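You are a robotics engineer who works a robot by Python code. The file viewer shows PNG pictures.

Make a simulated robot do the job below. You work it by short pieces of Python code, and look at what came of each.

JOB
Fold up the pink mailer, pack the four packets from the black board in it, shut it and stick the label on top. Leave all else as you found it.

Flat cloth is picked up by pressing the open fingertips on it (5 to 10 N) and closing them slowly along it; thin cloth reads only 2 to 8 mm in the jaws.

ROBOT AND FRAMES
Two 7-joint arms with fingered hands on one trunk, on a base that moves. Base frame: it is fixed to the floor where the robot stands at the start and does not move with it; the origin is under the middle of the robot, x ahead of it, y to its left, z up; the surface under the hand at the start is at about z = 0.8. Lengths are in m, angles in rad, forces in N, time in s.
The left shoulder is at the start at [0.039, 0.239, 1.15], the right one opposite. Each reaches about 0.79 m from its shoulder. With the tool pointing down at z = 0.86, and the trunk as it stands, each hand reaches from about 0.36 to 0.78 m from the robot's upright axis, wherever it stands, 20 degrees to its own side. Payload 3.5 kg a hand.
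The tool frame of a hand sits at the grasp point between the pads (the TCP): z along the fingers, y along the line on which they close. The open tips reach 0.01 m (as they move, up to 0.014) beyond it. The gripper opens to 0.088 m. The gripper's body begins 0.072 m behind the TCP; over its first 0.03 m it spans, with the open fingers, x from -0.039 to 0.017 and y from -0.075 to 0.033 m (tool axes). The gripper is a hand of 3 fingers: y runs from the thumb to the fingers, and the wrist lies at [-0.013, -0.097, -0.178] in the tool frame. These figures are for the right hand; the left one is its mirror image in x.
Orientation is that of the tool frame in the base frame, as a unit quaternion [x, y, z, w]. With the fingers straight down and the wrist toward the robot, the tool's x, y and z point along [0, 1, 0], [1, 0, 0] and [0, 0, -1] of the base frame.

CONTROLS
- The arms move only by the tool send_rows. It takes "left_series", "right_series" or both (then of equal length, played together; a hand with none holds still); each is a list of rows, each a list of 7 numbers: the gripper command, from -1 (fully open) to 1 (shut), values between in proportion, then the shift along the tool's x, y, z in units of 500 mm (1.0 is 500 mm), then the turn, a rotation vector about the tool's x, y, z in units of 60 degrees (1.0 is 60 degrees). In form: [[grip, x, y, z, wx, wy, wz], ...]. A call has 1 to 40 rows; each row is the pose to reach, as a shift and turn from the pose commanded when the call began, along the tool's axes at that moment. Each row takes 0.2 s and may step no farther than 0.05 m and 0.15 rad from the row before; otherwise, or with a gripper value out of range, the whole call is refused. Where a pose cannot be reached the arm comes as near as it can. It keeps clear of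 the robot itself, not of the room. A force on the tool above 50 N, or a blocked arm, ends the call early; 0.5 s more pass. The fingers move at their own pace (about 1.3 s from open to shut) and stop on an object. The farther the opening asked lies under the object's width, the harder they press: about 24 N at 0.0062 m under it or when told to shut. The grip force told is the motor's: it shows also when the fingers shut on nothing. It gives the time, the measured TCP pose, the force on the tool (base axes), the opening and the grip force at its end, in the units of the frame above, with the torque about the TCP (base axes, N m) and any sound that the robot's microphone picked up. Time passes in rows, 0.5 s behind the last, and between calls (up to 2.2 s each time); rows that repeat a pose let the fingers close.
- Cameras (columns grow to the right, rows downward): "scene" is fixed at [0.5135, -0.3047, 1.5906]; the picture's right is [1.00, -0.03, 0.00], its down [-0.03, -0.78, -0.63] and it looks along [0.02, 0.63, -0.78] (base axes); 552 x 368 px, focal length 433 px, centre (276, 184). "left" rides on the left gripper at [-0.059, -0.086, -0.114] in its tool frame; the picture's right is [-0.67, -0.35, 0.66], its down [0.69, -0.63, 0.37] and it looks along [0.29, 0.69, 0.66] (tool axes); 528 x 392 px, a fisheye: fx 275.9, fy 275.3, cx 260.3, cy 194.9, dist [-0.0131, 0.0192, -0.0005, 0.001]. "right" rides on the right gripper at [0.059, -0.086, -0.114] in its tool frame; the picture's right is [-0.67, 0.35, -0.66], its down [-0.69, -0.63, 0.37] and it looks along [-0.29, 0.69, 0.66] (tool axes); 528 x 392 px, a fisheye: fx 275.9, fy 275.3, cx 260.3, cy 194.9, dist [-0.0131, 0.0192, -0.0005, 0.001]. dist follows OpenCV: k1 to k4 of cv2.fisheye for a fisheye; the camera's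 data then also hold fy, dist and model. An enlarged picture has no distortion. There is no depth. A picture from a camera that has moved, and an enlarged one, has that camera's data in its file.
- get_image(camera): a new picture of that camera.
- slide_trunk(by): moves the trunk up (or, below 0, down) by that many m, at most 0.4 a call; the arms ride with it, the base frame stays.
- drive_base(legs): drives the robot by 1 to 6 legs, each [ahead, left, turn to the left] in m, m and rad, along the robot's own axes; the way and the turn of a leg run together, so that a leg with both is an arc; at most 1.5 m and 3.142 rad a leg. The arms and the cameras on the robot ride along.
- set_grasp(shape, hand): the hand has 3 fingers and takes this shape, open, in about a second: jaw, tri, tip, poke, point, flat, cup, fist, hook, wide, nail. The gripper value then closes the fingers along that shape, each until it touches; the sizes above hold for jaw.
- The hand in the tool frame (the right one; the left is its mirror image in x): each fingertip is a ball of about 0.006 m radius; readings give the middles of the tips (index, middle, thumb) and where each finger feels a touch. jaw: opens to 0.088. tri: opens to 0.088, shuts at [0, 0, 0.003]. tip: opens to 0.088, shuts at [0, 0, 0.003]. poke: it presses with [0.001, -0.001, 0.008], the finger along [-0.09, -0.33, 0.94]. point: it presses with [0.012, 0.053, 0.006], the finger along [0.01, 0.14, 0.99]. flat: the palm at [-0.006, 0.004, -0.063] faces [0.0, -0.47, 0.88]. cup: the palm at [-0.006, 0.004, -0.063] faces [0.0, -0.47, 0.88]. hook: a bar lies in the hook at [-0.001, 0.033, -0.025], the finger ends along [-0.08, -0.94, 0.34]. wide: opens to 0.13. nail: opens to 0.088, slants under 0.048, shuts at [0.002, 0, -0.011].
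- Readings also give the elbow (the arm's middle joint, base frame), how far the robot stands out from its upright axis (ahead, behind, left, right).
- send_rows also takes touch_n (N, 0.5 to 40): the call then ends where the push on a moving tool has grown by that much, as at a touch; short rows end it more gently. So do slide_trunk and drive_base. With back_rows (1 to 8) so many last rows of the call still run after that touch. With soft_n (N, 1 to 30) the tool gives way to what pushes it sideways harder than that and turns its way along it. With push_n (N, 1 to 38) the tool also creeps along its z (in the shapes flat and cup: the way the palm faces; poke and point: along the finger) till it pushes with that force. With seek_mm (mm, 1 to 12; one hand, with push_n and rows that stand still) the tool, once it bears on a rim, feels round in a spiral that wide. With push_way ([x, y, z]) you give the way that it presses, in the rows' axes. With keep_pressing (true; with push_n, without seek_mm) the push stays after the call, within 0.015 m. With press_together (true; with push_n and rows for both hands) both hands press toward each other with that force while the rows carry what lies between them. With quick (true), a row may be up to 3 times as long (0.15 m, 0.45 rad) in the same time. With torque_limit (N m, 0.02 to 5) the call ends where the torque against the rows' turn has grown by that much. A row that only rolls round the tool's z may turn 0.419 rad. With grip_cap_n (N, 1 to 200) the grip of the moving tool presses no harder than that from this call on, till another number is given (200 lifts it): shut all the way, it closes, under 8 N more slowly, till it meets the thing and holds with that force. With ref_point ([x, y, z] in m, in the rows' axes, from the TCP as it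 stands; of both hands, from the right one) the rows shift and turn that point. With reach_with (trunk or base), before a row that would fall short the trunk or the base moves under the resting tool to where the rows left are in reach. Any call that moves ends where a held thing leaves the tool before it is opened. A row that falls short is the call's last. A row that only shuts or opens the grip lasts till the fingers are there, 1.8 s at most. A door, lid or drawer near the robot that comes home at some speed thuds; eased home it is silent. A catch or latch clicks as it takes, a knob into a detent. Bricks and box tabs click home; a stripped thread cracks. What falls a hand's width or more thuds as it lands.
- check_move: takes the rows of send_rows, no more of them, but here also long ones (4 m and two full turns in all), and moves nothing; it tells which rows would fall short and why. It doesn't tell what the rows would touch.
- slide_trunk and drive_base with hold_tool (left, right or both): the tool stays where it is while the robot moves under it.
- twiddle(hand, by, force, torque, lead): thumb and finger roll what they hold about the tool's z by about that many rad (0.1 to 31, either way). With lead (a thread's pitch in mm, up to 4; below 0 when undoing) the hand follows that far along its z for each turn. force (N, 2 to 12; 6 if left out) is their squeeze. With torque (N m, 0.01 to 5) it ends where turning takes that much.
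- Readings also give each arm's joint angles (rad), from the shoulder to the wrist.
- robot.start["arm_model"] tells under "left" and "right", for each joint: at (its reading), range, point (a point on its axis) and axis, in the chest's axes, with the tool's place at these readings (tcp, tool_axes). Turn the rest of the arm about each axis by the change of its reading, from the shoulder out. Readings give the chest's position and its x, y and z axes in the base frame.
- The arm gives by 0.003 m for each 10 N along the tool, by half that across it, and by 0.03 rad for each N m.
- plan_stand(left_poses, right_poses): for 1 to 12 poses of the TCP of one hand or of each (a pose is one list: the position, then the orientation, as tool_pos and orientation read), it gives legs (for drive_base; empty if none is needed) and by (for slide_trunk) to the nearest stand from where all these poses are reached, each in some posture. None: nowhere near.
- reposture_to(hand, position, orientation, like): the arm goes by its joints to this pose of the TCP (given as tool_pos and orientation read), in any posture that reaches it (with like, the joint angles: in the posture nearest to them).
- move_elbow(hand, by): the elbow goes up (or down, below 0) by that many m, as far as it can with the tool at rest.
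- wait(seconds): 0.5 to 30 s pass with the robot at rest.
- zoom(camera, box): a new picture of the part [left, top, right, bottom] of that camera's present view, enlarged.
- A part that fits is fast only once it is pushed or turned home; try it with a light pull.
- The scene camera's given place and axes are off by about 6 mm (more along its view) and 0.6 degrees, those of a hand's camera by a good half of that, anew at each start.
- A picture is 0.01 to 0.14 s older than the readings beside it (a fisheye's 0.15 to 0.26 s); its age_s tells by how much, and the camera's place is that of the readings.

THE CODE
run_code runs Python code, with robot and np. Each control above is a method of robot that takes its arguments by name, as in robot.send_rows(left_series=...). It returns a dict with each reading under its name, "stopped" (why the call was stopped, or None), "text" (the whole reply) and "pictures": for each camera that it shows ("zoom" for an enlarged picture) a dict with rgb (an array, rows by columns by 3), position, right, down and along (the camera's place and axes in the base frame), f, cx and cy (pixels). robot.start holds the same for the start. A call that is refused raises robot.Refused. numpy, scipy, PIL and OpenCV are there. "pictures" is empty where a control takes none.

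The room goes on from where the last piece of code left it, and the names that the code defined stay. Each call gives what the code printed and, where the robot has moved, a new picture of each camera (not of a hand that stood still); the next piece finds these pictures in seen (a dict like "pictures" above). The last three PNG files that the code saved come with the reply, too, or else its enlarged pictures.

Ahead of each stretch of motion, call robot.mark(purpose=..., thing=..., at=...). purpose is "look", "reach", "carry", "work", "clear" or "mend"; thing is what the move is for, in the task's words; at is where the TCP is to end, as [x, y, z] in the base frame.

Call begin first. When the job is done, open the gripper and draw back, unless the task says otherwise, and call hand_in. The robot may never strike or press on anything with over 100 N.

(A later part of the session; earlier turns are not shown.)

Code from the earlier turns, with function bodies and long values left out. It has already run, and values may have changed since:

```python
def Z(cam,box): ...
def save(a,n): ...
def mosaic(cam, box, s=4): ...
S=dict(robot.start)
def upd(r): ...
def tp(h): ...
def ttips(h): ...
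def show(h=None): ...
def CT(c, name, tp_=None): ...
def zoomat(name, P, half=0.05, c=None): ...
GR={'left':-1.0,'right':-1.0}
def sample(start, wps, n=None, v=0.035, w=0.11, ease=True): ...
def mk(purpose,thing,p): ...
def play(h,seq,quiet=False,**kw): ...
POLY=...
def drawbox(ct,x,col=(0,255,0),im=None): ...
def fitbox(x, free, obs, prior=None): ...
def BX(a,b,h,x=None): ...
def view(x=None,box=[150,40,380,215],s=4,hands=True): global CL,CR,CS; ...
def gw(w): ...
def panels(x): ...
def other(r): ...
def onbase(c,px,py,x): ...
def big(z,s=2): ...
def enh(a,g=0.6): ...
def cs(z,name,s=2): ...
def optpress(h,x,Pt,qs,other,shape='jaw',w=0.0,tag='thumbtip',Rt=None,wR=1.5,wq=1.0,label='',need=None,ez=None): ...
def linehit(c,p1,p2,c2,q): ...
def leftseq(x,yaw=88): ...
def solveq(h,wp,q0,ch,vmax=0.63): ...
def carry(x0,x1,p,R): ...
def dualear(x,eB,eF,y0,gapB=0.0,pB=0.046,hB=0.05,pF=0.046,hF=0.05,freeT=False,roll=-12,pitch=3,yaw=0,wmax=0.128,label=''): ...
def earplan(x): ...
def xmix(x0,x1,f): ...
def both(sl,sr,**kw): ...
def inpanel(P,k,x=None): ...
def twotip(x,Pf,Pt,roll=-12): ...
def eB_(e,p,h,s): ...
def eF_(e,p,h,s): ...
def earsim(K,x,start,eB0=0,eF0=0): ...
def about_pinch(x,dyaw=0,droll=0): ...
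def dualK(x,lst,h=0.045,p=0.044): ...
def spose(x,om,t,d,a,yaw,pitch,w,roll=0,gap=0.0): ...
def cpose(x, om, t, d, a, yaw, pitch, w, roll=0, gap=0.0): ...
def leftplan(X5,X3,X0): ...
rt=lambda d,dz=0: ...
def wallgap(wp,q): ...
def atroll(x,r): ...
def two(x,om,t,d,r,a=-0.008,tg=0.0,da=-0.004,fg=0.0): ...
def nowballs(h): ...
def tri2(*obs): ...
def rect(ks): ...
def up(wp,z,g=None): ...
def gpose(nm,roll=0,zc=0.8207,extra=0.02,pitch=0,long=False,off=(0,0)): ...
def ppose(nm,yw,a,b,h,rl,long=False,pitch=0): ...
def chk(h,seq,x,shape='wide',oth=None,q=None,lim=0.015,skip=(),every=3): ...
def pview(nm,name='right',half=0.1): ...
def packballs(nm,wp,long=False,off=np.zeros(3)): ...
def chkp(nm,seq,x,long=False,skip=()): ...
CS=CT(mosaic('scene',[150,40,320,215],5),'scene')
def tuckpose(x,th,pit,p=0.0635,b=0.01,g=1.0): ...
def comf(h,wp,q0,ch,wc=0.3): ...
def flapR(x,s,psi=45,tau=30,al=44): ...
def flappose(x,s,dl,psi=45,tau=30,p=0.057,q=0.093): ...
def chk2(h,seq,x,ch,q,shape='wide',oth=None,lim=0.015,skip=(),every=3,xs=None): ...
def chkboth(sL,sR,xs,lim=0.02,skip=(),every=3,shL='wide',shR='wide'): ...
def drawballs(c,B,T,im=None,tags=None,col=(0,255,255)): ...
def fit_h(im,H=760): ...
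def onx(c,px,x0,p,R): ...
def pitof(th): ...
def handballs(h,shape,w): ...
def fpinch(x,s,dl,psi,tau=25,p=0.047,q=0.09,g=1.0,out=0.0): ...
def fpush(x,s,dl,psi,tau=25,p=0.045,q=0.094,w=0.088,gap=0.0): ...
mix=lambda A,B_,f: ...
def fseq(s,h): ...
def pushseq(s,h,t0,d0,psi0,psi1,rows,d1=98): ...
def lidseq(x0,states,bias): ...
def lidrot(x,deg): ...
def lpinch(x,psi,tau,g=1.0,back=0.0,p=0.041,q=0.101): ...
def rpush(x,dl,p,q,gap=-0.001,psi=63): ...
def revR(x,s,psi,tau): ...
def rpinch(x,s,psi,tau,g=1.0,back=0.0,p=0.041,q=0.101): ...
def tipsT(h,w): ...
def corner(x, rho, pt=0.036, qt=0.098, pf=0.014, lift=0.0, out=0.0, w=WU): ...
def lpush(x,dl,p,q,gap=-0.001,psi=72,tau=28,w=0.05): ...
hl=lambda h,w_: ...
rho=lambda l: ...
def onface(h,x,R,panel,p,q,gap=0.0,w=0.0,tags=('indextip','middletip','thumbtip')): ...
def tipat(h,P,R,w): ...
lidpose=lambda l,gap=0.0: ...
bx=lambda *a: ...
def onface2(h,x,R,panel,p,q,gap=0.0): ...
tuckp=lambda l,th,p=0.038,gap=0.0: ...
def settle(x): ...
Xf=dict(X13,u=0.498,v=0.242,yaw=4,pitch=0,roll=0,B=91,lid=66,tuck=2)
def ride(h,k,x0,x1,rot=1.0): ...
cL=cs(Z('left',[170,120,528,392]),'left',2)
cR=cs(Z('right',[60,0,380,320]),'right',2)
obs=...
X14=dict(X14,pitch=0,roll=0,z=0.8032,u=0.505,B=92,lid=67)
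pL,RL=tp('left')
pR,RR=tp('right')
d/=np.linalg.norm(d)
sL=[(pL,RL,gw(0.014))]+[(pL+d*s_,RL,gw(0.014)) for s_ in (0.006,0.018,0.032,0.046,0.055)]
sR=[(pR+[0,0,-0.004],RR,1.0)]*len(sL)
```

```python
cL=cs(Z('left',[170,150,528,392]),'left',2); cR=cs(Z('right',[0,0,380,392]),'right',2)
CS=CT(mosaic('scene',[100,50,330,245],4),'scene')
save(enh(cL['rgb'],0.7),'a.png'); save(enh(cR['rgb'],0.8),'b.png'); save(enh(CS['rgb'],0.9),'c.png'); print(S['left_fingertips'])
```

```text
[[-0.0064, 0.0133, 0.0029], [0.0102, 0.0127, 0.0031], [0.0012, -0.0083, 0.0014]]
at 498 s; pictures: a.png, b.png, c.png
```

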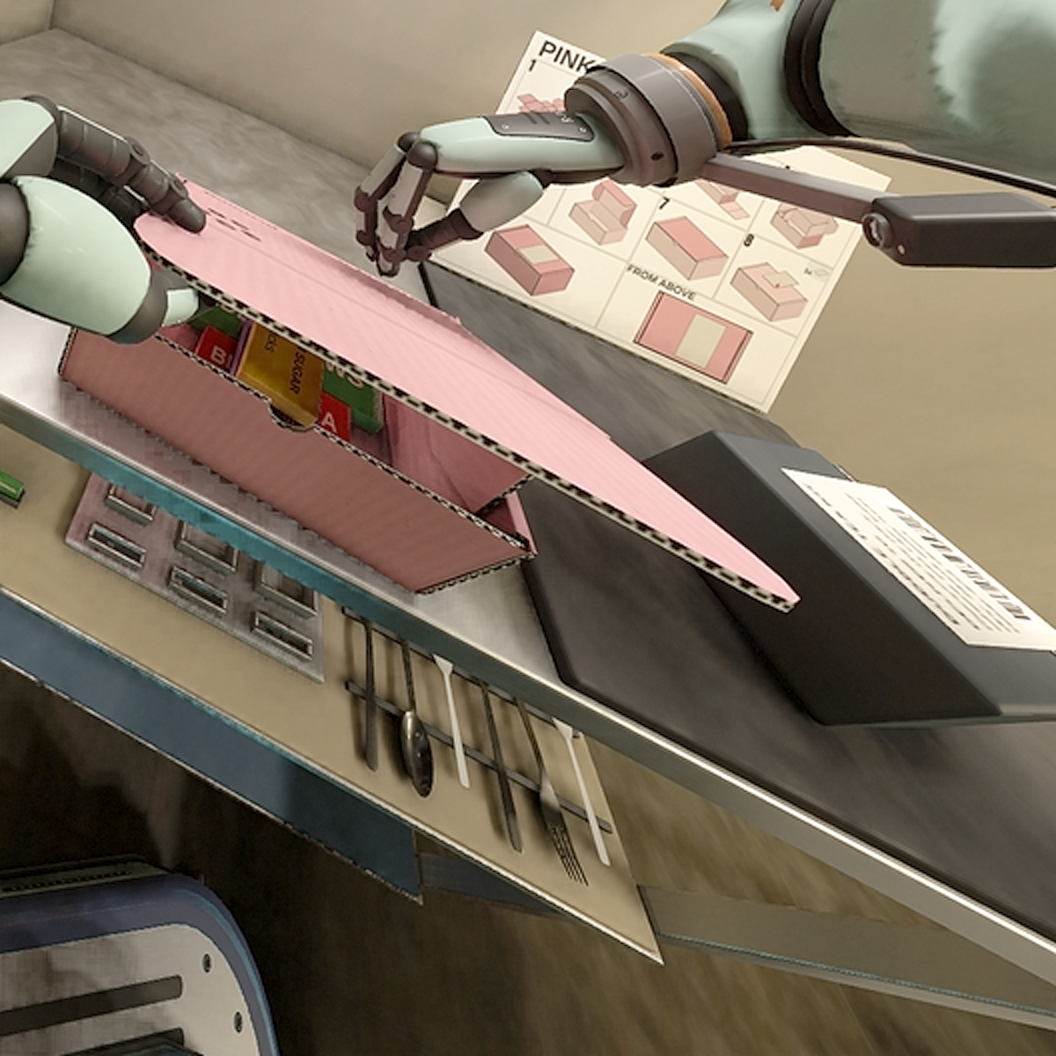

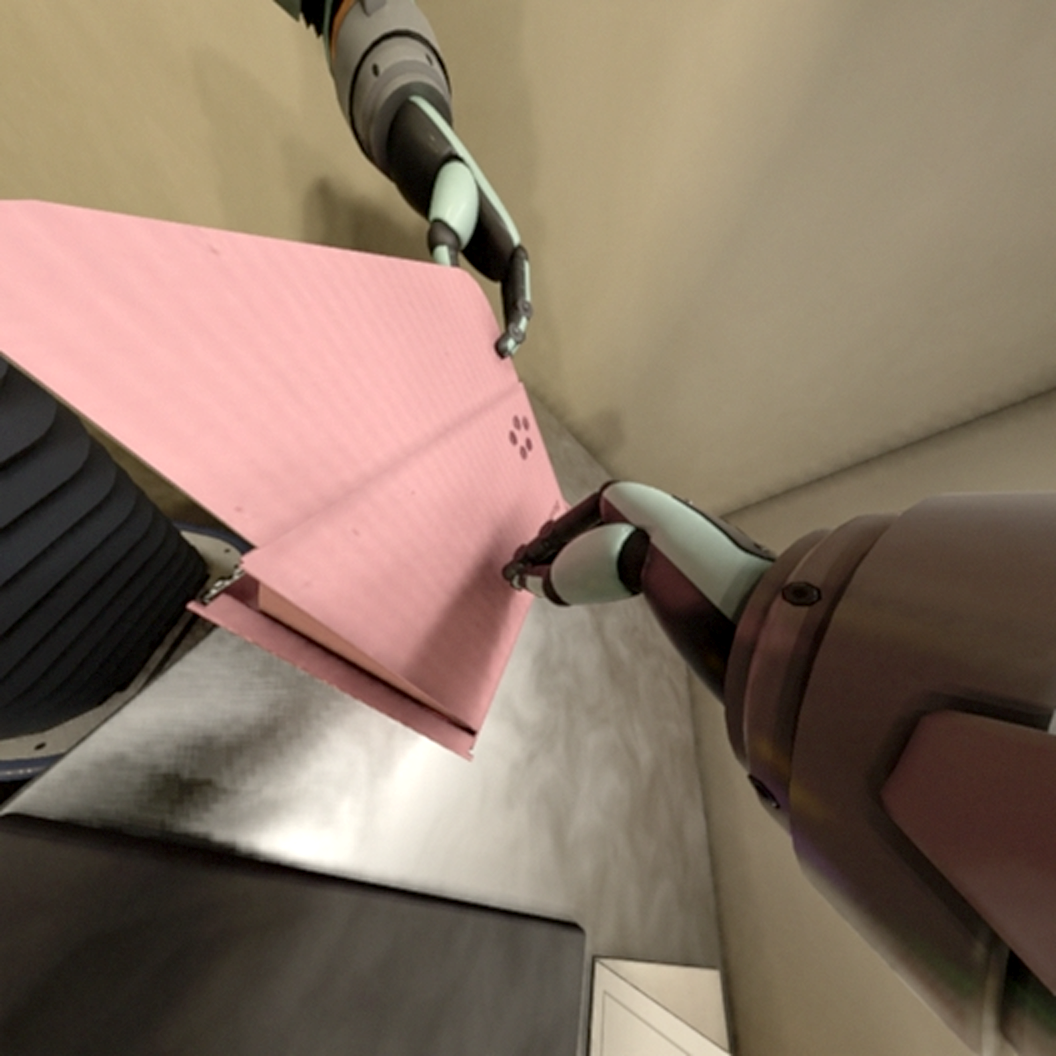

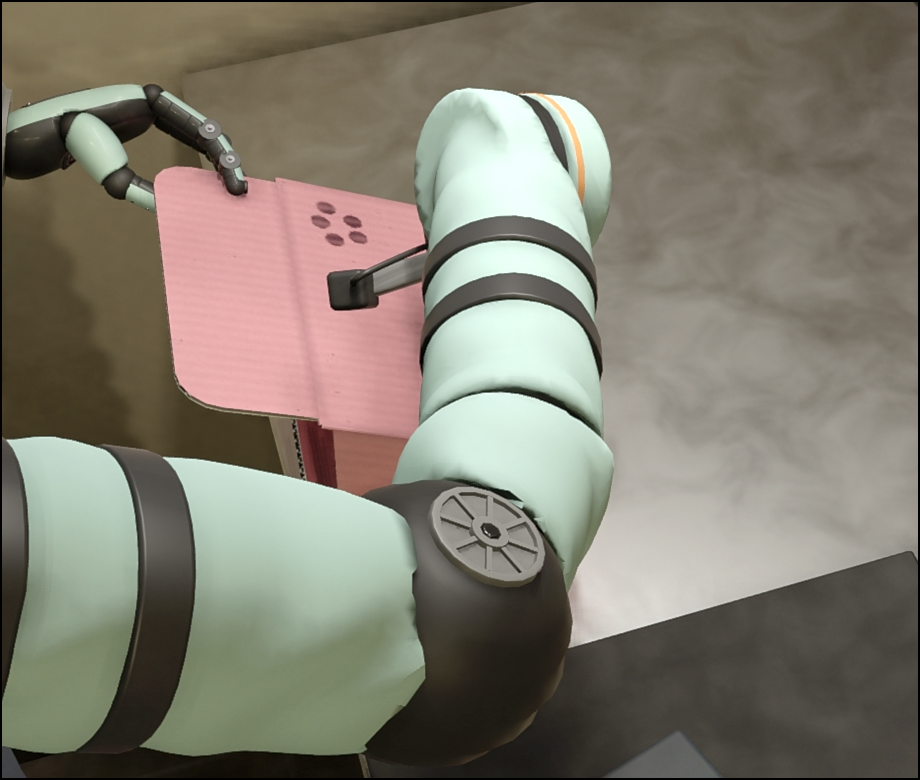

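```python
obs=[(cL,60,372,'base',-0.073,0.1163,-0.003),(cL,418,593,'base',-0.073,-0.113,-0.003),(cL,525,549,'F',0.0763,-0.11),(cL,787,611,'tuck',0.0715,-0.078,0),(cL,612,438,'lid',0.1345,-0.103,-0.003),(cL,460,318,'lid',0,-0.103,-0.003),(cL,290,423,'F',0.0653,0),
(cR,521,383,'lid',0.1345,0.103,-0.003),(cR,243,556,'lid',0.1345,-0.103,-0.003),(cR,476,731,'lid',0,-0.103,-0.003),(cR,472,759,'oR',0.082,0.0705,-0.003),(cR,187,607,'oR',0.082,-0.0705,-0.003),(cR,455,268,'tuck',0.0715,0.078,-0.003),(cR,35,200,'tuck',0.0715,-0.078,-0.003),
(CS,275,179,'lid',0.1345,0.103,-0.003),(CS,320,426,'lid',0.1345,-0.103,-0.003),(CS,154,182,'tuck',0.0715,0.078,-0.002),(CS,175,376,'tuck',0.0715,-0.078,-0.002)]
X15=fitbox(dict(X14,u=0.47,v=0.28,yaw=-10,lid=62,tuck=-10),['u','v','yaw','B','lid','tuck','pitch','roll','z'],obs,prior={'B':(90,2),'z':(0.8032,0.003)})
r=upd(robot.get_image(camera='left')) if False else None
print(inpanel(np.array(ttips('left')),'tuck',X15),inpanel(np.array(ttips('right')),'lid',X15))
print([np.round(BX(sa*0.073,sb*0.116,0,X15),3) for sa in(-1,1) for sb in(-1,1)])
save(np.hstack([fit_h(drawbox(cL,X15),780),fit_h(drawbox(cR,X15),780)]),'a.png')
c2=cs(zoomat('right',tp('left')[0],0.04),'right',1.5); c3=cs(zoomat('left',tp('left')[0],0.035),'left',1.5); save(np.hstack([enh(c2['rgb'],0.7),enh(c3['rgb'],0.6)]),'b.png')
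```

```text
{'u': 0.4706, 'v': 0.2842, 'z': 0.8029, 'yaw': -4.9, 'F': 90.5, 'pitch': -0.9, 'roll': -0.5, 'B': 93.9, 'lid': 60.0, 'eBR': 90, 'eFR': 90, 'oR': 90, 'tR': 180, 'tuck': -0.5, 't1R': 76, 'oL': 90, 'eBL': 90, 'eFL': 90, 'tL': 180, 't1L': 78, 'dL': 89, 'dR': 89} res mm [3.1 3.7 1.2 1.1 2.2 5.4 3.9 1.5 1.9 2.2 4.8 1.5 3.3 2.3 1.1 1.  0.7 1.6]
[[ 0.029   0.0813 -0.0051]
 [ 0.027   0.086   0.0107]
 [ 0.0429  0.0697  0.009 ]] [[ 0.0532 -0.0309 -0.0137]
 [ 0.038  -0.0264 -0.0184]
 [ 0.0463 -0.031  -0.0171]]
[array([0.388, 0.175, 0.803]), array([0.408, 0.406, 0.803]), array([0.533, 0.162, 0.803]), array([0.553, 0.394, 0.803])]
at 501 s; pictures: a.png, b.png
```

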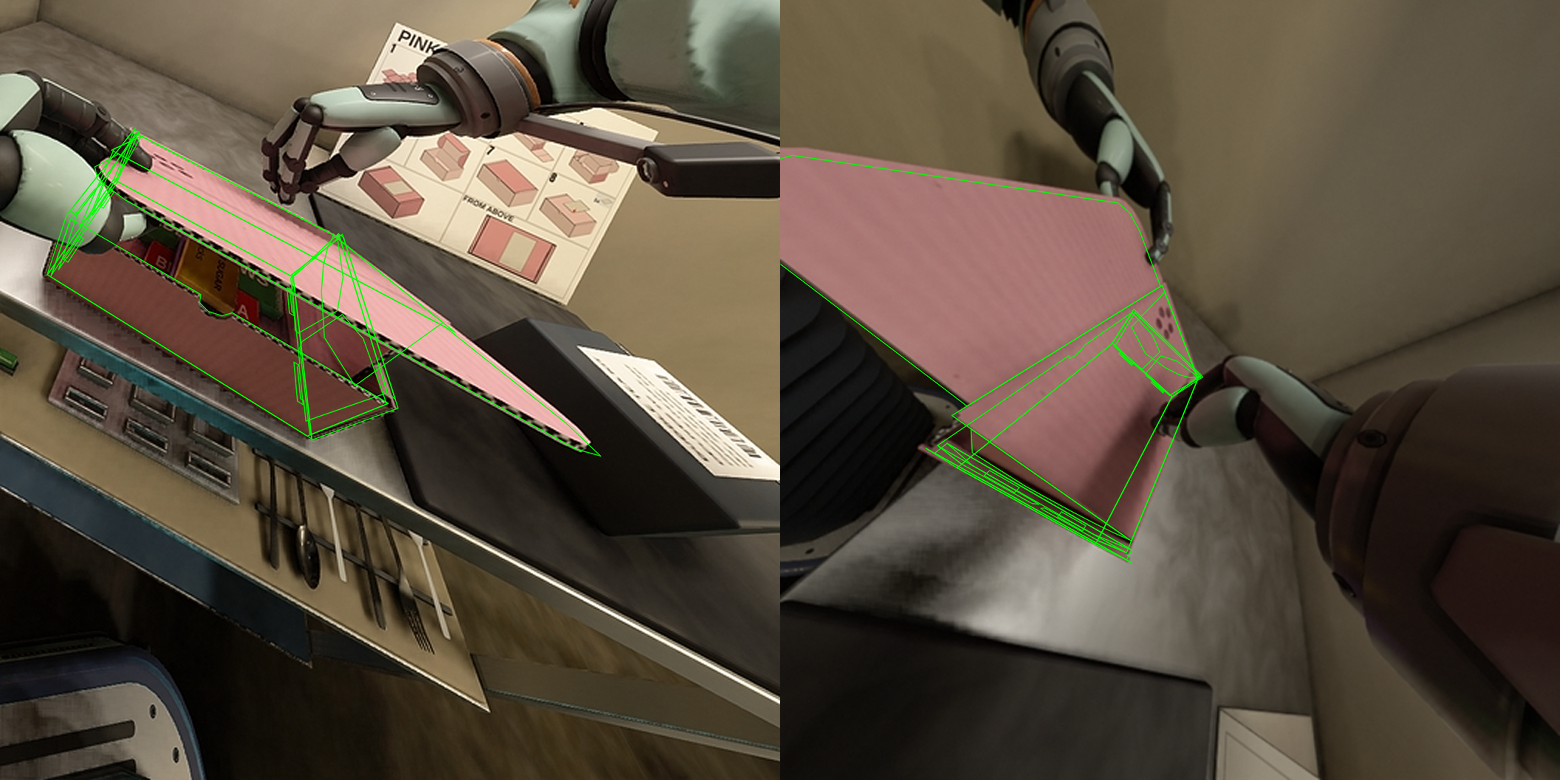

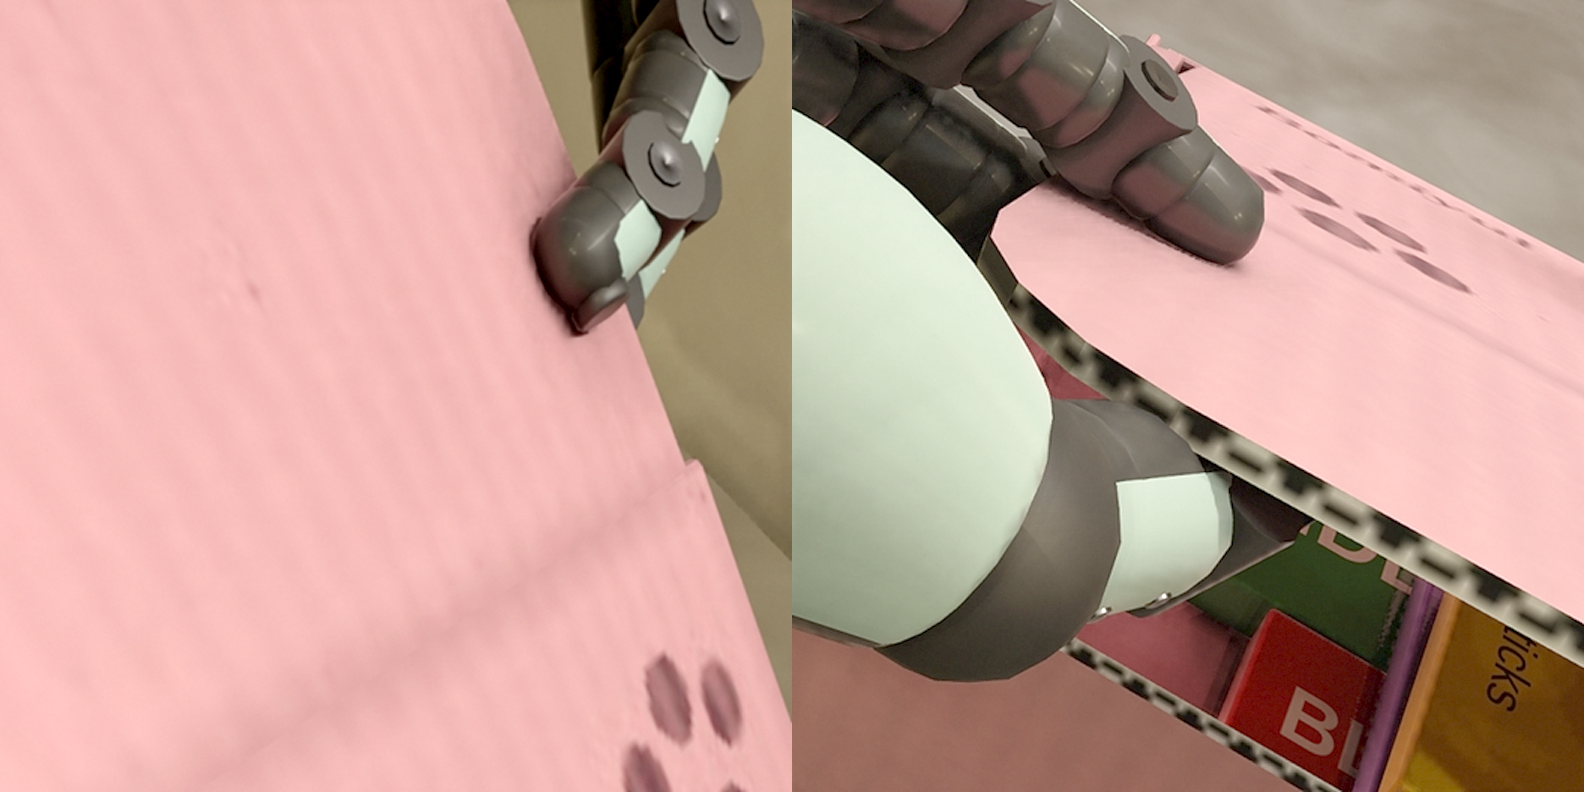

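```python
import inspect
r=view(X15)
show()
print(ttips('left')); print(inpanel(ttips('left'),'tuck',X15)); print(S['left_touch'],S['right_touch'])
```

```text
left p [0.382  0.3694 0.9502] y [0.778 0.629 0.013] z [ 0.574 -0.702 -0.422] F [0.8 1.6 0.9] w 0.0138 gf 2.0 elb [-0.078  0.492  1.056] q [-0.08  0.63 -0.5   1.94  0.39 -0.34  1.57]
right p [0.4945 0.2514 0.9185] y [ 0.083  0.996 -0.01 ] z [-0.07  -0.004 -0.998] F [ 0.5 -1.2 -0.8] w 0.0 gf 10.5 elb [ 0.411 -0.113  1.154] q [ 0.89  0.52 -1.09  1.39  1.49 -0.97 -0.  ]
t 489.6 stopped None chest z 1.3061
[[0.3957 0.3735 0.955 ]
 [0.3911 0.3786 0.9398]
 [0.3761 0.3636 0.9484]]
[[ 0.029   0.0813 -0.0051]
 [ 0.027   0.086   0.0107]
 [ 0.0429  0.0697  0.009 ]]
[[-0.0024, 0.0127, 0.0051], [0.0062, 0.0238, -0.0041], [-0.0074, -0.0183, -0.0237]] [[0.0053, 0.0411, 0.0064], None, [-0.0004, -0.0437, 0.0046]]
at 507 s; pictures: a.png, b.png
```

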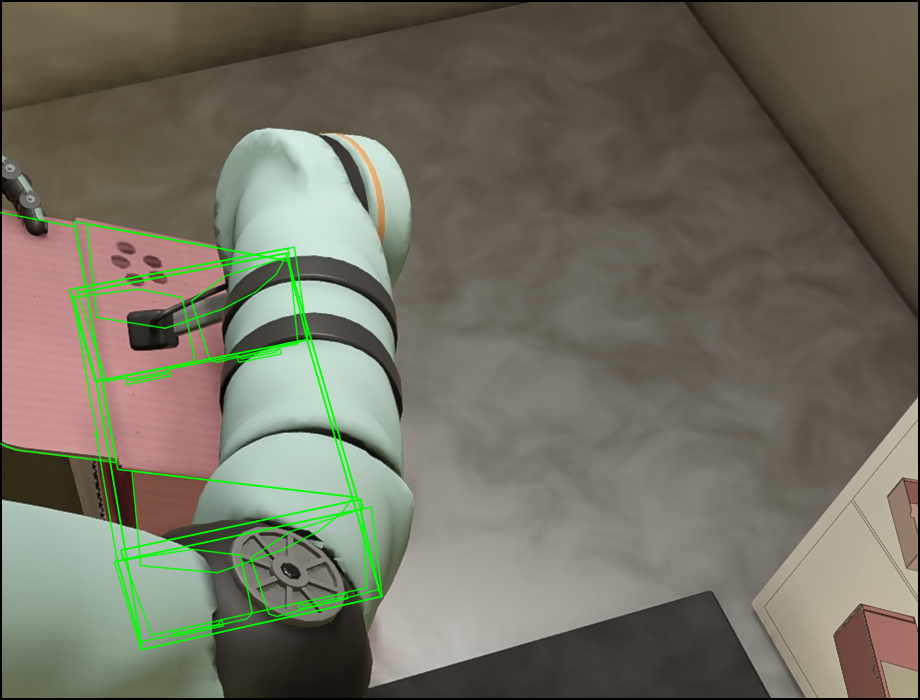

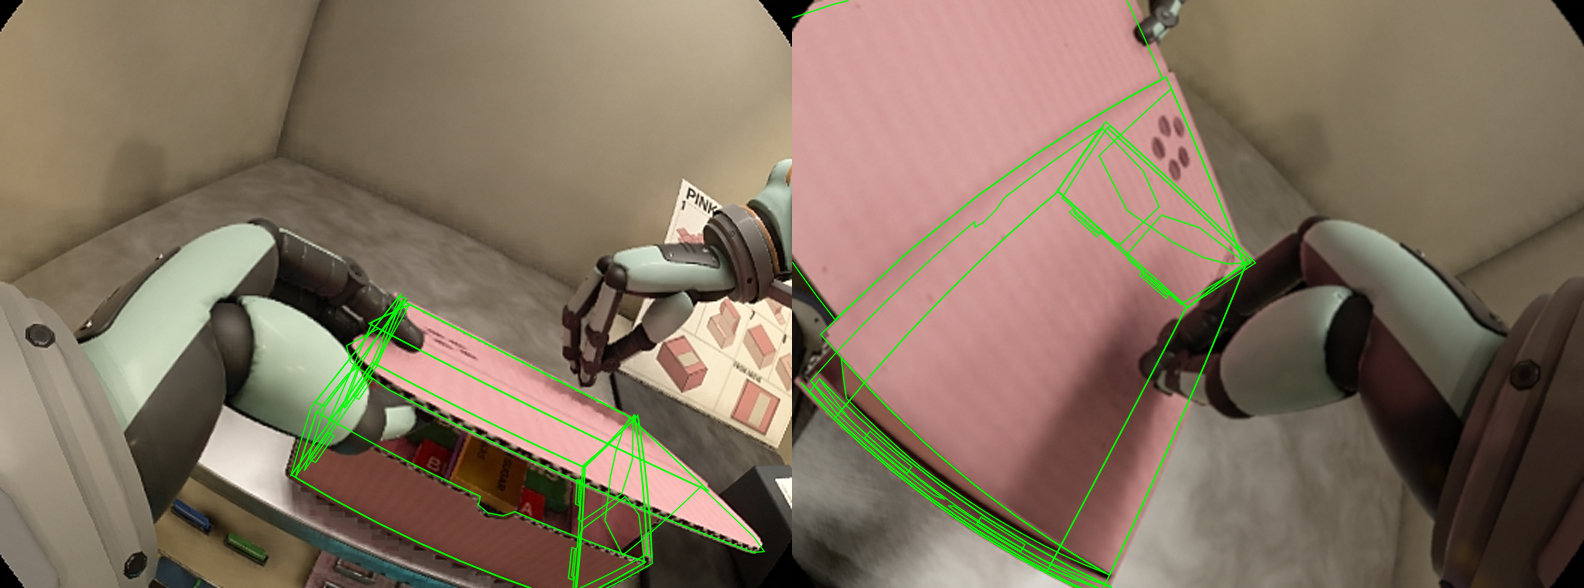

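```python
upd(robot.wait(seconds=0.5)) if False else None
pR,RR=tp('right')
x=X15
a0=onface('right',x,RR,'lid',0.024,-0.05,gap=0.006)
a1=onface('right',x,RR,'lid',0.024,-0.05,gap=0.0)
print(a0[0],a1[0],pR)
print(inpanel(ttips('right'),'lid',x))
o,d,l,n=panels(x)['lid']; print(o,d,l,n)
B,T=handballs('right','wide',0.0); 
for t in ('indextip','middletip','thumbtip'): print(t,inpanel(a1[0]+B[T==t][-1:,:3]@RR.T,'lid',x))
seq=sample((pR,RR,1.0),[a0,(a1[0]-np.array([0,0,0.006]),RR,1.0)],v=0.012)
chk('right',seq,x,'wide',nowballs('left'),lim=0.01,skip=('lid',))
```

```text
[0.5182 0.2248 0.9073] [0.5156 0.225  0.9018] [0.4945 0.2514 0.9185]
[[ 0.0532 -0.0309 -0.0137]
 [ 0.038  -0.0264 -0.0184]
 [ 0.0463 -0.031  -0.0171]]
[0.5337 0.2795 0.8812] [-0.9012  0.0811  0.4258] [ 0.0856  0.9963 -0.0087] [-0.4249  0.0286 -0.9048]
indextip [[ 0.024 -0.05  -0.008]]
middletip [[ 0.0112 -0.05   -0.013 ]]
thumbtip [[ 0.0196 -0.063  -0.0097]]
0 0.0 [ 0.9  0.5 -1.1  1.4  1.5 -1.  -0. ] [ 0.41 -0.11  1.15] []
3 0.0 [ 0.9  0.5 -1.1  1.3  1.6 -1.  -0.1] [ 0.41 -0.12  1.15] []
4 0.0 [ 0.9  0.5 -1.1  1.3  1.6 -0.9 -0.2] [ 0.41 -0.12  1.14] [(10, 'middletip', 'B')]
5 0.0 [ 0.9  0.5 -1.1  1.3  1.6 -0.9 -0.2] [ 0.41 -0.12  1.14] [(5, 'middletip', 'B')]
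at 507 s; pictures: none, as the robot has not moved
```

```python
end=(a1[0]-np.array([0,0,0.012]),RR,1.0)
mk('mend','hold the pink mailer down',end[0])
seq=sample((pR,RR,1.0),[(a0[0],RR,1.0)],v=0.012,ease=False)+sample((a0[0],RR,1.0),[end],v=0.003,ease=False)
r=play('right',seq,touch_n=7)
print(other(r)); show('left'); print(S['left_touch']); print(inpanel(ttips('right'),'lid',x))
view(X15)
```

```text
right p [0.5181 0.225  0.8994] y [ 0.083  0.996 -0.01 ] z [-0.07  -0.004 -0.998] F [ 0.7 -0.5  0.9] w 0.0 gf 10.2 elb [ 0.408 -0.122  1.145] q [ 0.85  0.53 -1.06  1.3   1.57 -0.94 -0.17]
t 510.4 stopped stopped in row 10 (right hand): the force on the tool changed by as much as was asked; the commanded pose now lies on the row's line, as far along as the tool got chest z 1.306
   touch None []
["stopped in row 10 (right hand): the force on the tool changed by as much as was asked; the commanded pose now lies on the row's line, as far along as the tool got"]
left p [0.3819 0.3692 0.9501] y [0.778 0.629 0.013] z [ 0.574 -0.702 -0.422] F [-0.6  0.3  1.5] w 0.0147 gf 1.4 elb [-0.078  0.492  1.054] q [-0.08  0.63 -0.5   1.94  0.39 -0.34  1.57]
t 510.4 stopped stopped in row 10 (right hand): the force on the tool changed by as much as was asked; the commanded pose now lies on the row's line, as far along as the tool got chest z 1.306
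[[-0.0015, 0.0142, 0.0049], [0.0061, 0.0249, -0.0038], [-0.0075, -0.0205, -0.0254]]
[[ 0.0213 -0.0577 -0.0073]
 [ 0.0064 -0.0505 -0.0119]
 [ 0.0147 -0.055  -0.0106]]
at 514 s; pictures: scene, right, a.png, b.png
```

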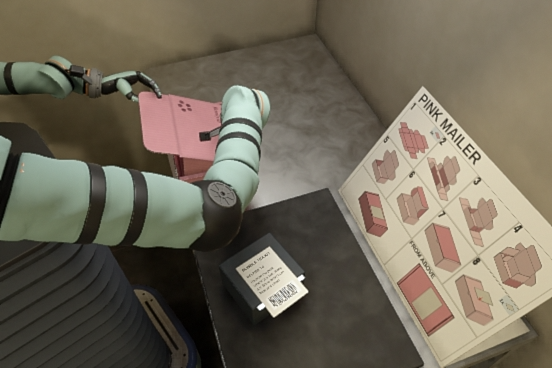

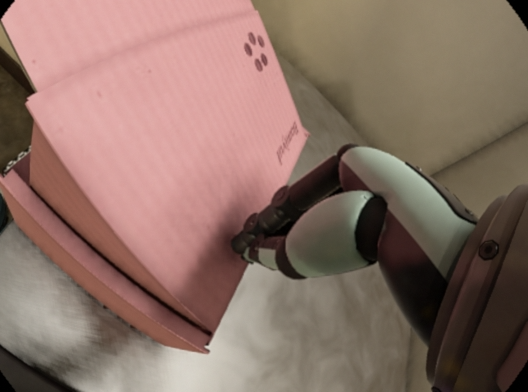

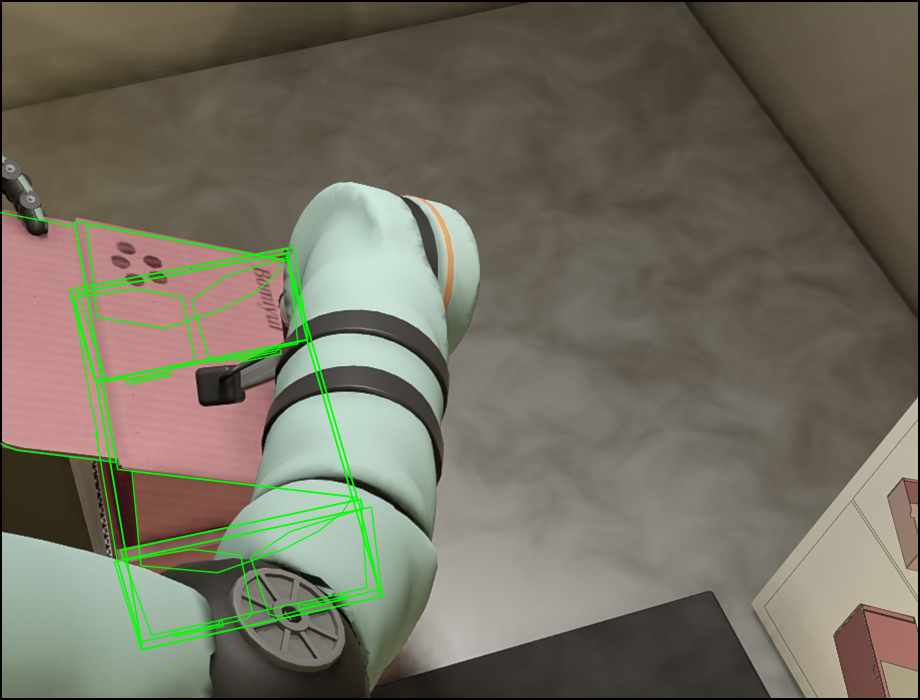

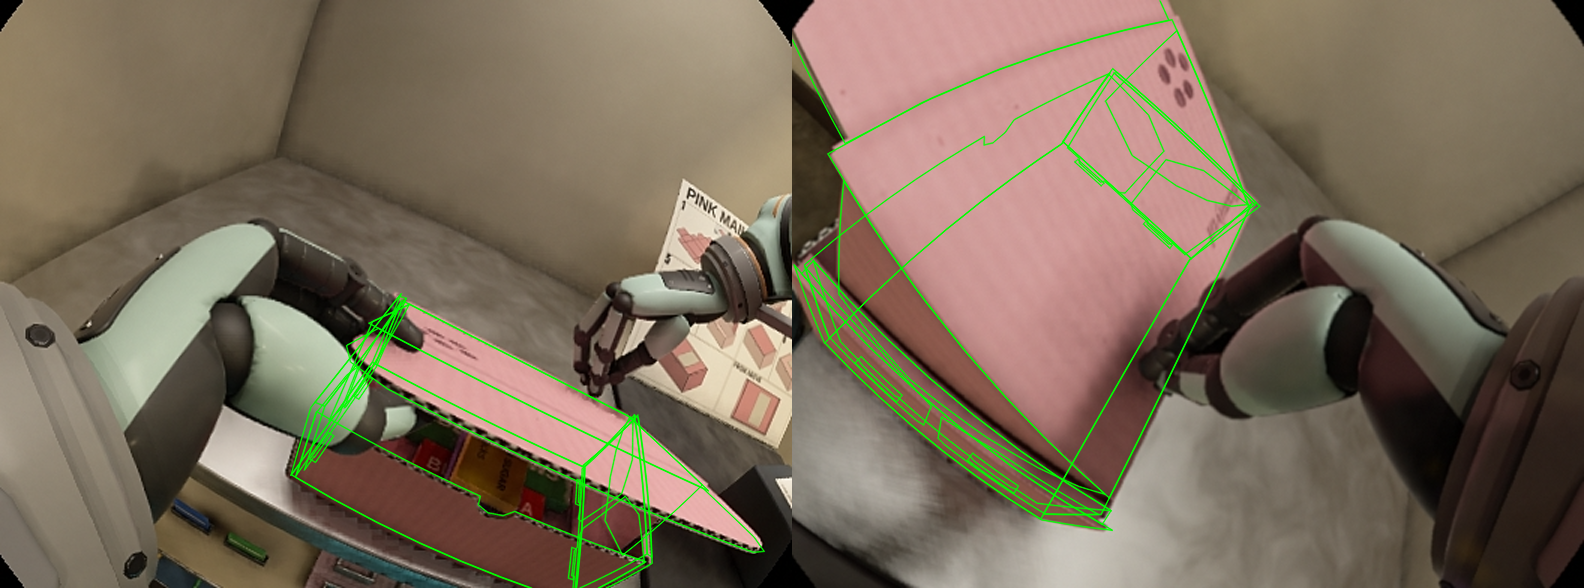

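```python
r=upd(robot.send_rows(right_series=[[1,0,0,0,0,0,0]]*5,push_n=7,keep_pressing=True))
show(); print(other(r)); print(S['left_touch'],S['right_touch']); print(inpanel(ttips('right'),'lid',x)); print(inpanel(ttips('left'),'tuck',x))
```

```text
left p [0.3819 0.3692 0.9501] y [0.778 0.629 0.013] z [ 0.574 -0.702 -0.422] F [-1.4  1.3  0.5] w 0.0147 gf 1.7 elb [-0.078  0.492  1.054] q [-0.08  0.63 -0.5   1.94  0.39 -0.33  1.57]
right p [0.5179 0.2255 0.8991] y [ 0.083  0.996 -0.008] z [-0.07  -0.002 -0.998] F [2.7 1.9 5.5] w 0.0 gf 10.0 elb [ 0.408 -0.124  1.145] q [ 0.85  0.53 -1.06  1.3   1.57 -0.94 -0.17]
t 517.4 stopped None chest z 1.3069
[]
[[-0.002, 0.014, 0.0054], [0.0058, 0.0253, -0.0043], [-0.0066, -0.0213, -0.0244]] [[0.0053, 0.0411, 0.0064], None, [-0.0004, -0.0437, 0.0046]]
[[ 0.0214 -0.0572 -0.0069]
 [ 0.0066 -0.05   -0.0115]
 [ 0.0149 -0.0545 -0.0102]]
[[ 0.0289  0.0819 -0.0043]
 [ 0.0269  0.0851  0.011 ]
 [ 0.0447  0.066   0.0093]]
at 518 s; pictures: scene
```

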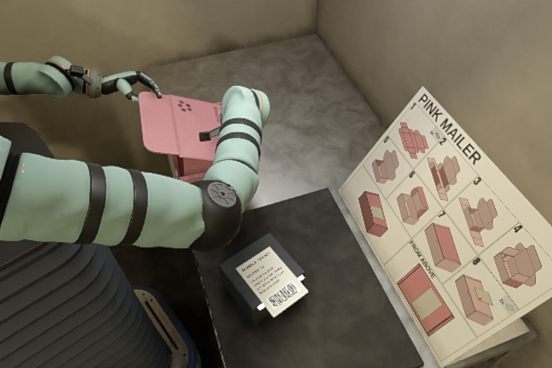

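```python
o,d,l,n=panels(x)['tuck']
pL,RL=tp('left'); dirn=0.45*d+0.89*l
end=(pL+0.032*dirn,RL,GR['left'])
mk('mend','free the fingers from the tuck',end[0])
seq=sample((pL,RL,GR['left']),[end],v=0.004,ease=False)
r=play('left',seq,touch_n=8)
show('right'); print(other(r)); print(inpanel(ttips('left'),'tuck',x)); t=ttips('left'); print(np.linalg.norm(t[0]-t[1]))
view(X15)
```

```text
left p [0.3706 0.3986 0.9563] y [0.779 0.626 0.013] z [ 0.572 -0.703 -0.421] F [ 0.1 -1.3  1.1] w 0.014 gf 0.4 elb [-0.088  0.519  1.077] q [-0.09  0.74 -0.49  1.95  0.44 -0.27  1.57]
t 520.4 stopped None chest z 1.307
   touch [[-0.0018, 0.0132, 0.0042], [0.0057, 0.0232, -0.0031], [-0.0068, -0.0197, -0.0234]] ['right_still pressing with: 7']
right p [0.5161 0.224  0.8853] y [ 0.083  0.996 -0.01 ] z [-0.07  -0.004 -0.998] F [ 0.6 -0.2  0.2] w 0.0 gf 9.4 elb [ 0.404 -0.12   1.139] q [ 0.83  0.52 -1.06  1.27  1.56 -0.92 -0.21]
t 520.4 stopped None chest z 1.307
[]
[[ 0.0428  0.1097 -0.0037]
 [ 0.0423  0.1136  0.0089]
 [ 0.0599  0.0943  0.0094]]
0.013173458164050973
at 524 s; pictures: scene, right, left, a.png, b.png
```

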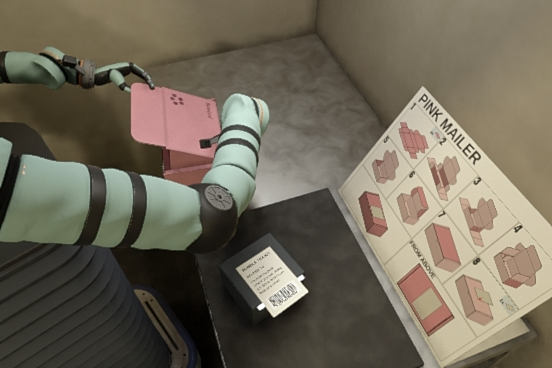

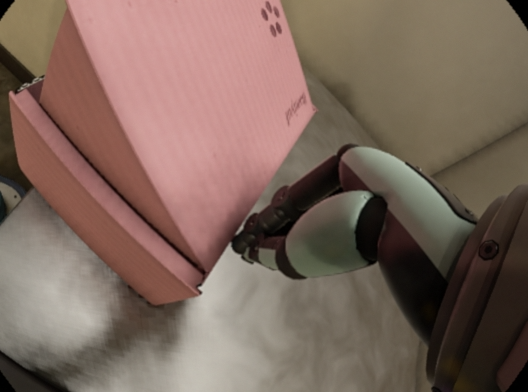

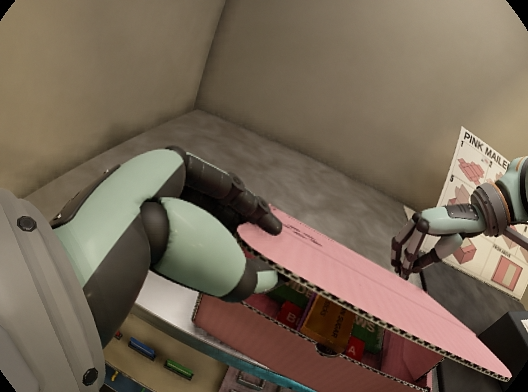

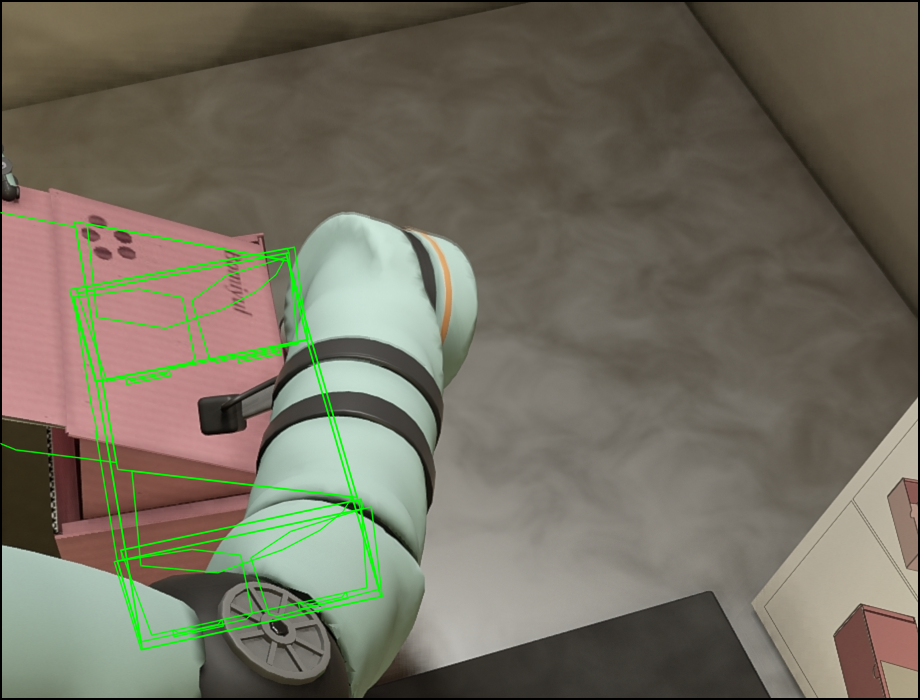

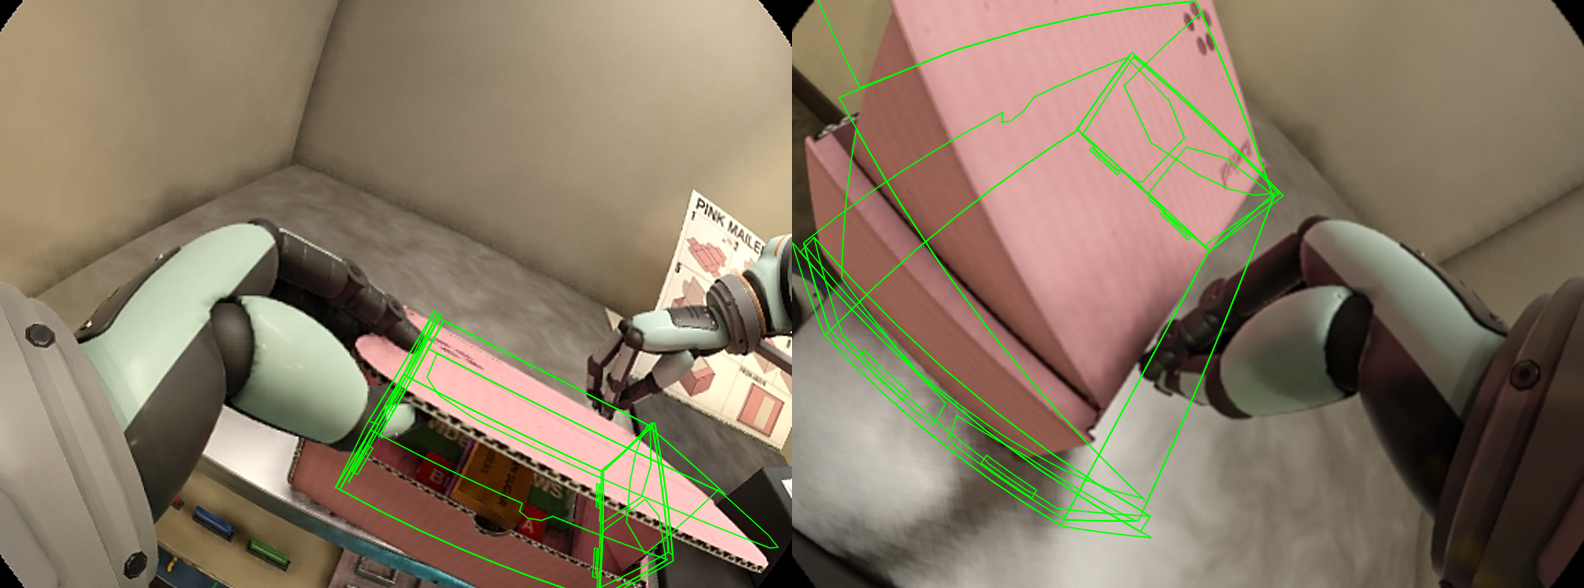

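```python
r=upd(robot.wait(seconds=1.5)); print(r['text'])
view(X15,box=[110,50,290,200],s=5)
save(CS['rgb'],'a.png'); save(np.hstack([CL['rgb'],CR['rgb']]),'b.png')
```

```text
time: 527.5
left_tool_pos: [0.2299, 0.4937, 0.9563]
left_orientation: [0.244, 0.807, -0.15, 0.517]
left_force: [-0.7, -0.3, 0.7]
left_mean force: [0.34, 0.2, 0.67]
left_moment: [0.01, -0.04, -0.02]
left_grip_width: 0.0138
left_gripper_force: 0.8
left_shape: wide
left_fingertips: [[-0.0061, 0.0147, 0.0039], [0.0081, 0.0129, 0.0031], [0.0004, -0.013, 0.0021]]
left_touch: [[-0.0026, 0.0135, 0.0036], [0.0055, 0.0228, -0.0036], [-0.0067, -0.0214, -0.024]]
left_joint angles: [-0.087, 0.744, -0.49, 1.951, 0.445, -0.271, 1.573]
left_elbow: [-0.2428, 0.4669, 1.0767]
right_tool_pos: [0.4222, 0.3728, 0.8833]
right_orientation: [-0.114, 0.993, -0.009, -0.034]
right_force: [0.8, -0.1, 0.2]
right_mean force: [0.72, 0.07, -0.02]
right_still pressing with: 7
right_moment: [0.0, 0.01, 0.0]
right_grip_width: 0.0
right_gripper_force: 10.5
right_shape: wide
right_fingertips: [[0.0051, -0.002, 0.0024], [-0.0104, 0.0052, 0.0035], [-0.0022, 0.0007, 0.0017]]
right_joint angles: [0.829, 0.51, -1.063, 1.26, 1.56, -0.916, -0.218]
right_elbow: [0.4184, 0.0104, 1.1381]
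trunk travel left (down, up): [-0.381, 0.074]
robot x, y, heading: [0.013, 0.1194, 0.651]
stands out: [0.518, 0.264, 0.513, 0.405]
chest position: [-0.0045, 0.1031, 1.3071]
chest axes: [[0.7932, 0.6087, -0.0175], [-0.6088, 0.7934, -0.0006], [0.0135, 0.0111, 0.9998]]
at 531 s; pictures: scene, a.png, b.png
```

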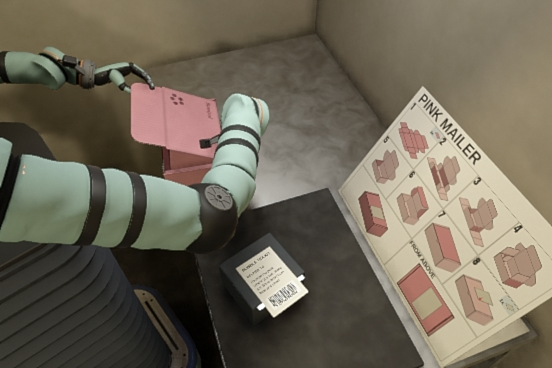

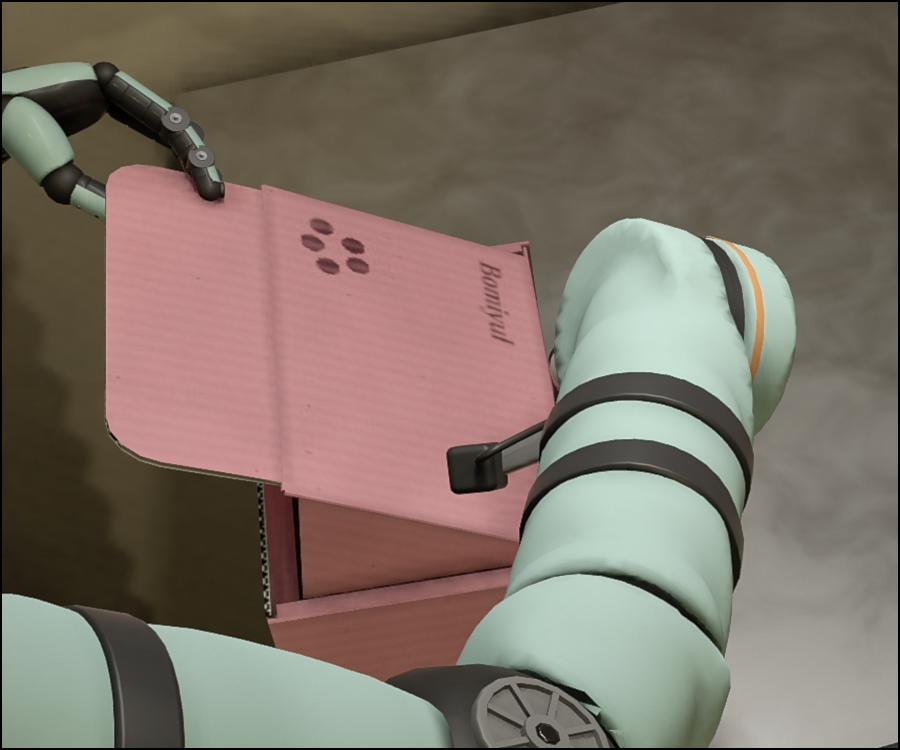

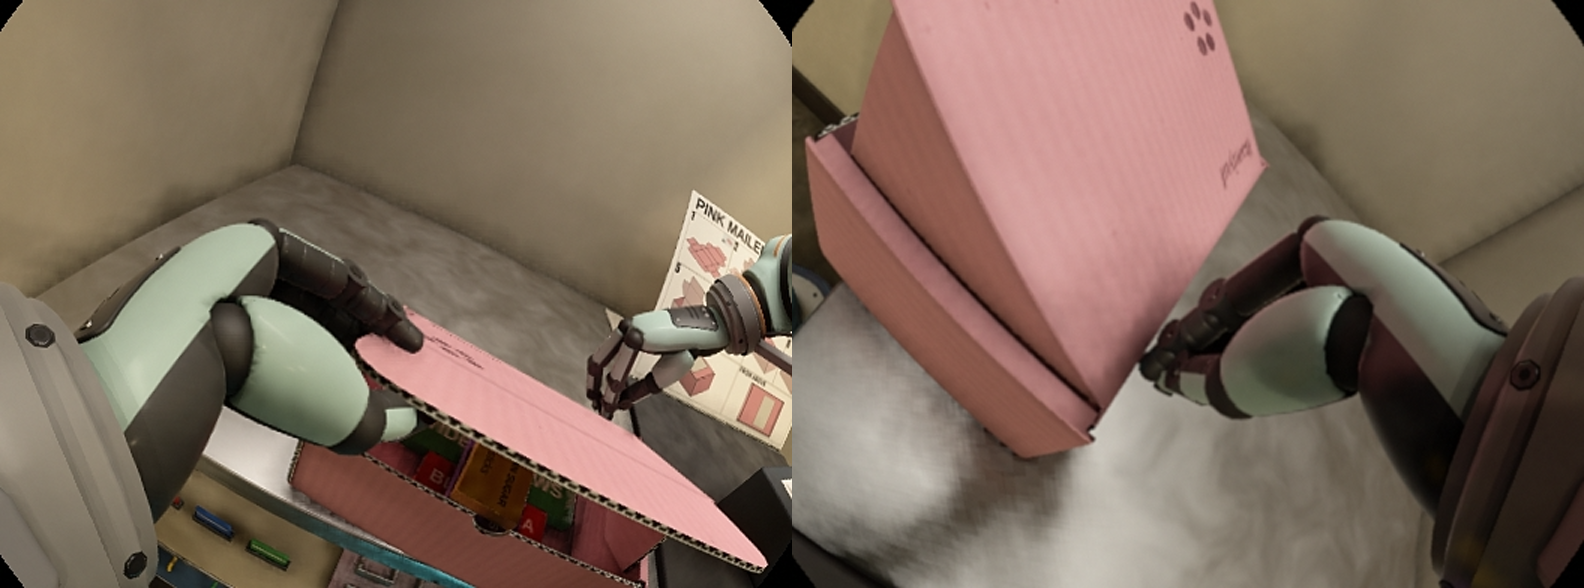

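```python
F=panels(X15)
for k in ('oR','lid','tuck','F','B'): print(k,POLY[k],[np.round(v,3) for v in F[k]])
```

```text
oR [(0, -0.0705), (0.0787, -0.0705), (0.0787, 0.0705), (0, 0.0705)] [array([0.461, 0.171, 0.804]), array([-0.015,  0.01 ,  1.   ]), array([ 0.996, -0.085,  0.016]), array([ 0.086,  0.996, -0.009])]
lid [(0, -0.103), (0.1345, -0.103), (0.1345, 0.103), (0, 0.103)] [array([0.534, 0.279, 0.881]), array([-0.901,  0.081,  0.426]), array([ 0.086,  0.996, -0.009]), array([-0.425,  0.029, -0.905])]
tuck [(0, -0.098), (0.0515, -0.098), (0.0656, -0.092), (0.0715, -0.078), (0.0715, 0.078), (0.0656, 0.092), (0.0515, 0.098), (0, 0.098)] [array([0.413, 0.29 , 0.938]), array([-0.897,  0.081,  0.434]), array([ 0.086,  0.996, -0.009]), array([-0.433,  0.029, -0.901])]
F [(0, -0.11), (0.0763, -0.11), (0.0763, -0.011), (0.0685, -0.008), (0.0653, 0), (0.0685, 0.008), (0.0763, 0.011), (0.0763, 0.11), (0, 0.11)] [array([0.401, 0.29 , 0.802]), array([-0.006,  0.009,  1.   ]), array([ 0.086,  0.996, -0.009]), array([ 0.996, -0.085,  0.007])]
B [(0, -0.11), (0.0775, -0.11), (0.0775, 0.11), (0, 0.11)] [array([0.54 , 0.278, 0.804]), array([-0.083,  0.016,  0.996]), array([ 0.086,  0.996, -0.009]), array([-0.993,  0.085, -0.084])]
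at 531 s; pictures: none, as the robot has not moved
```

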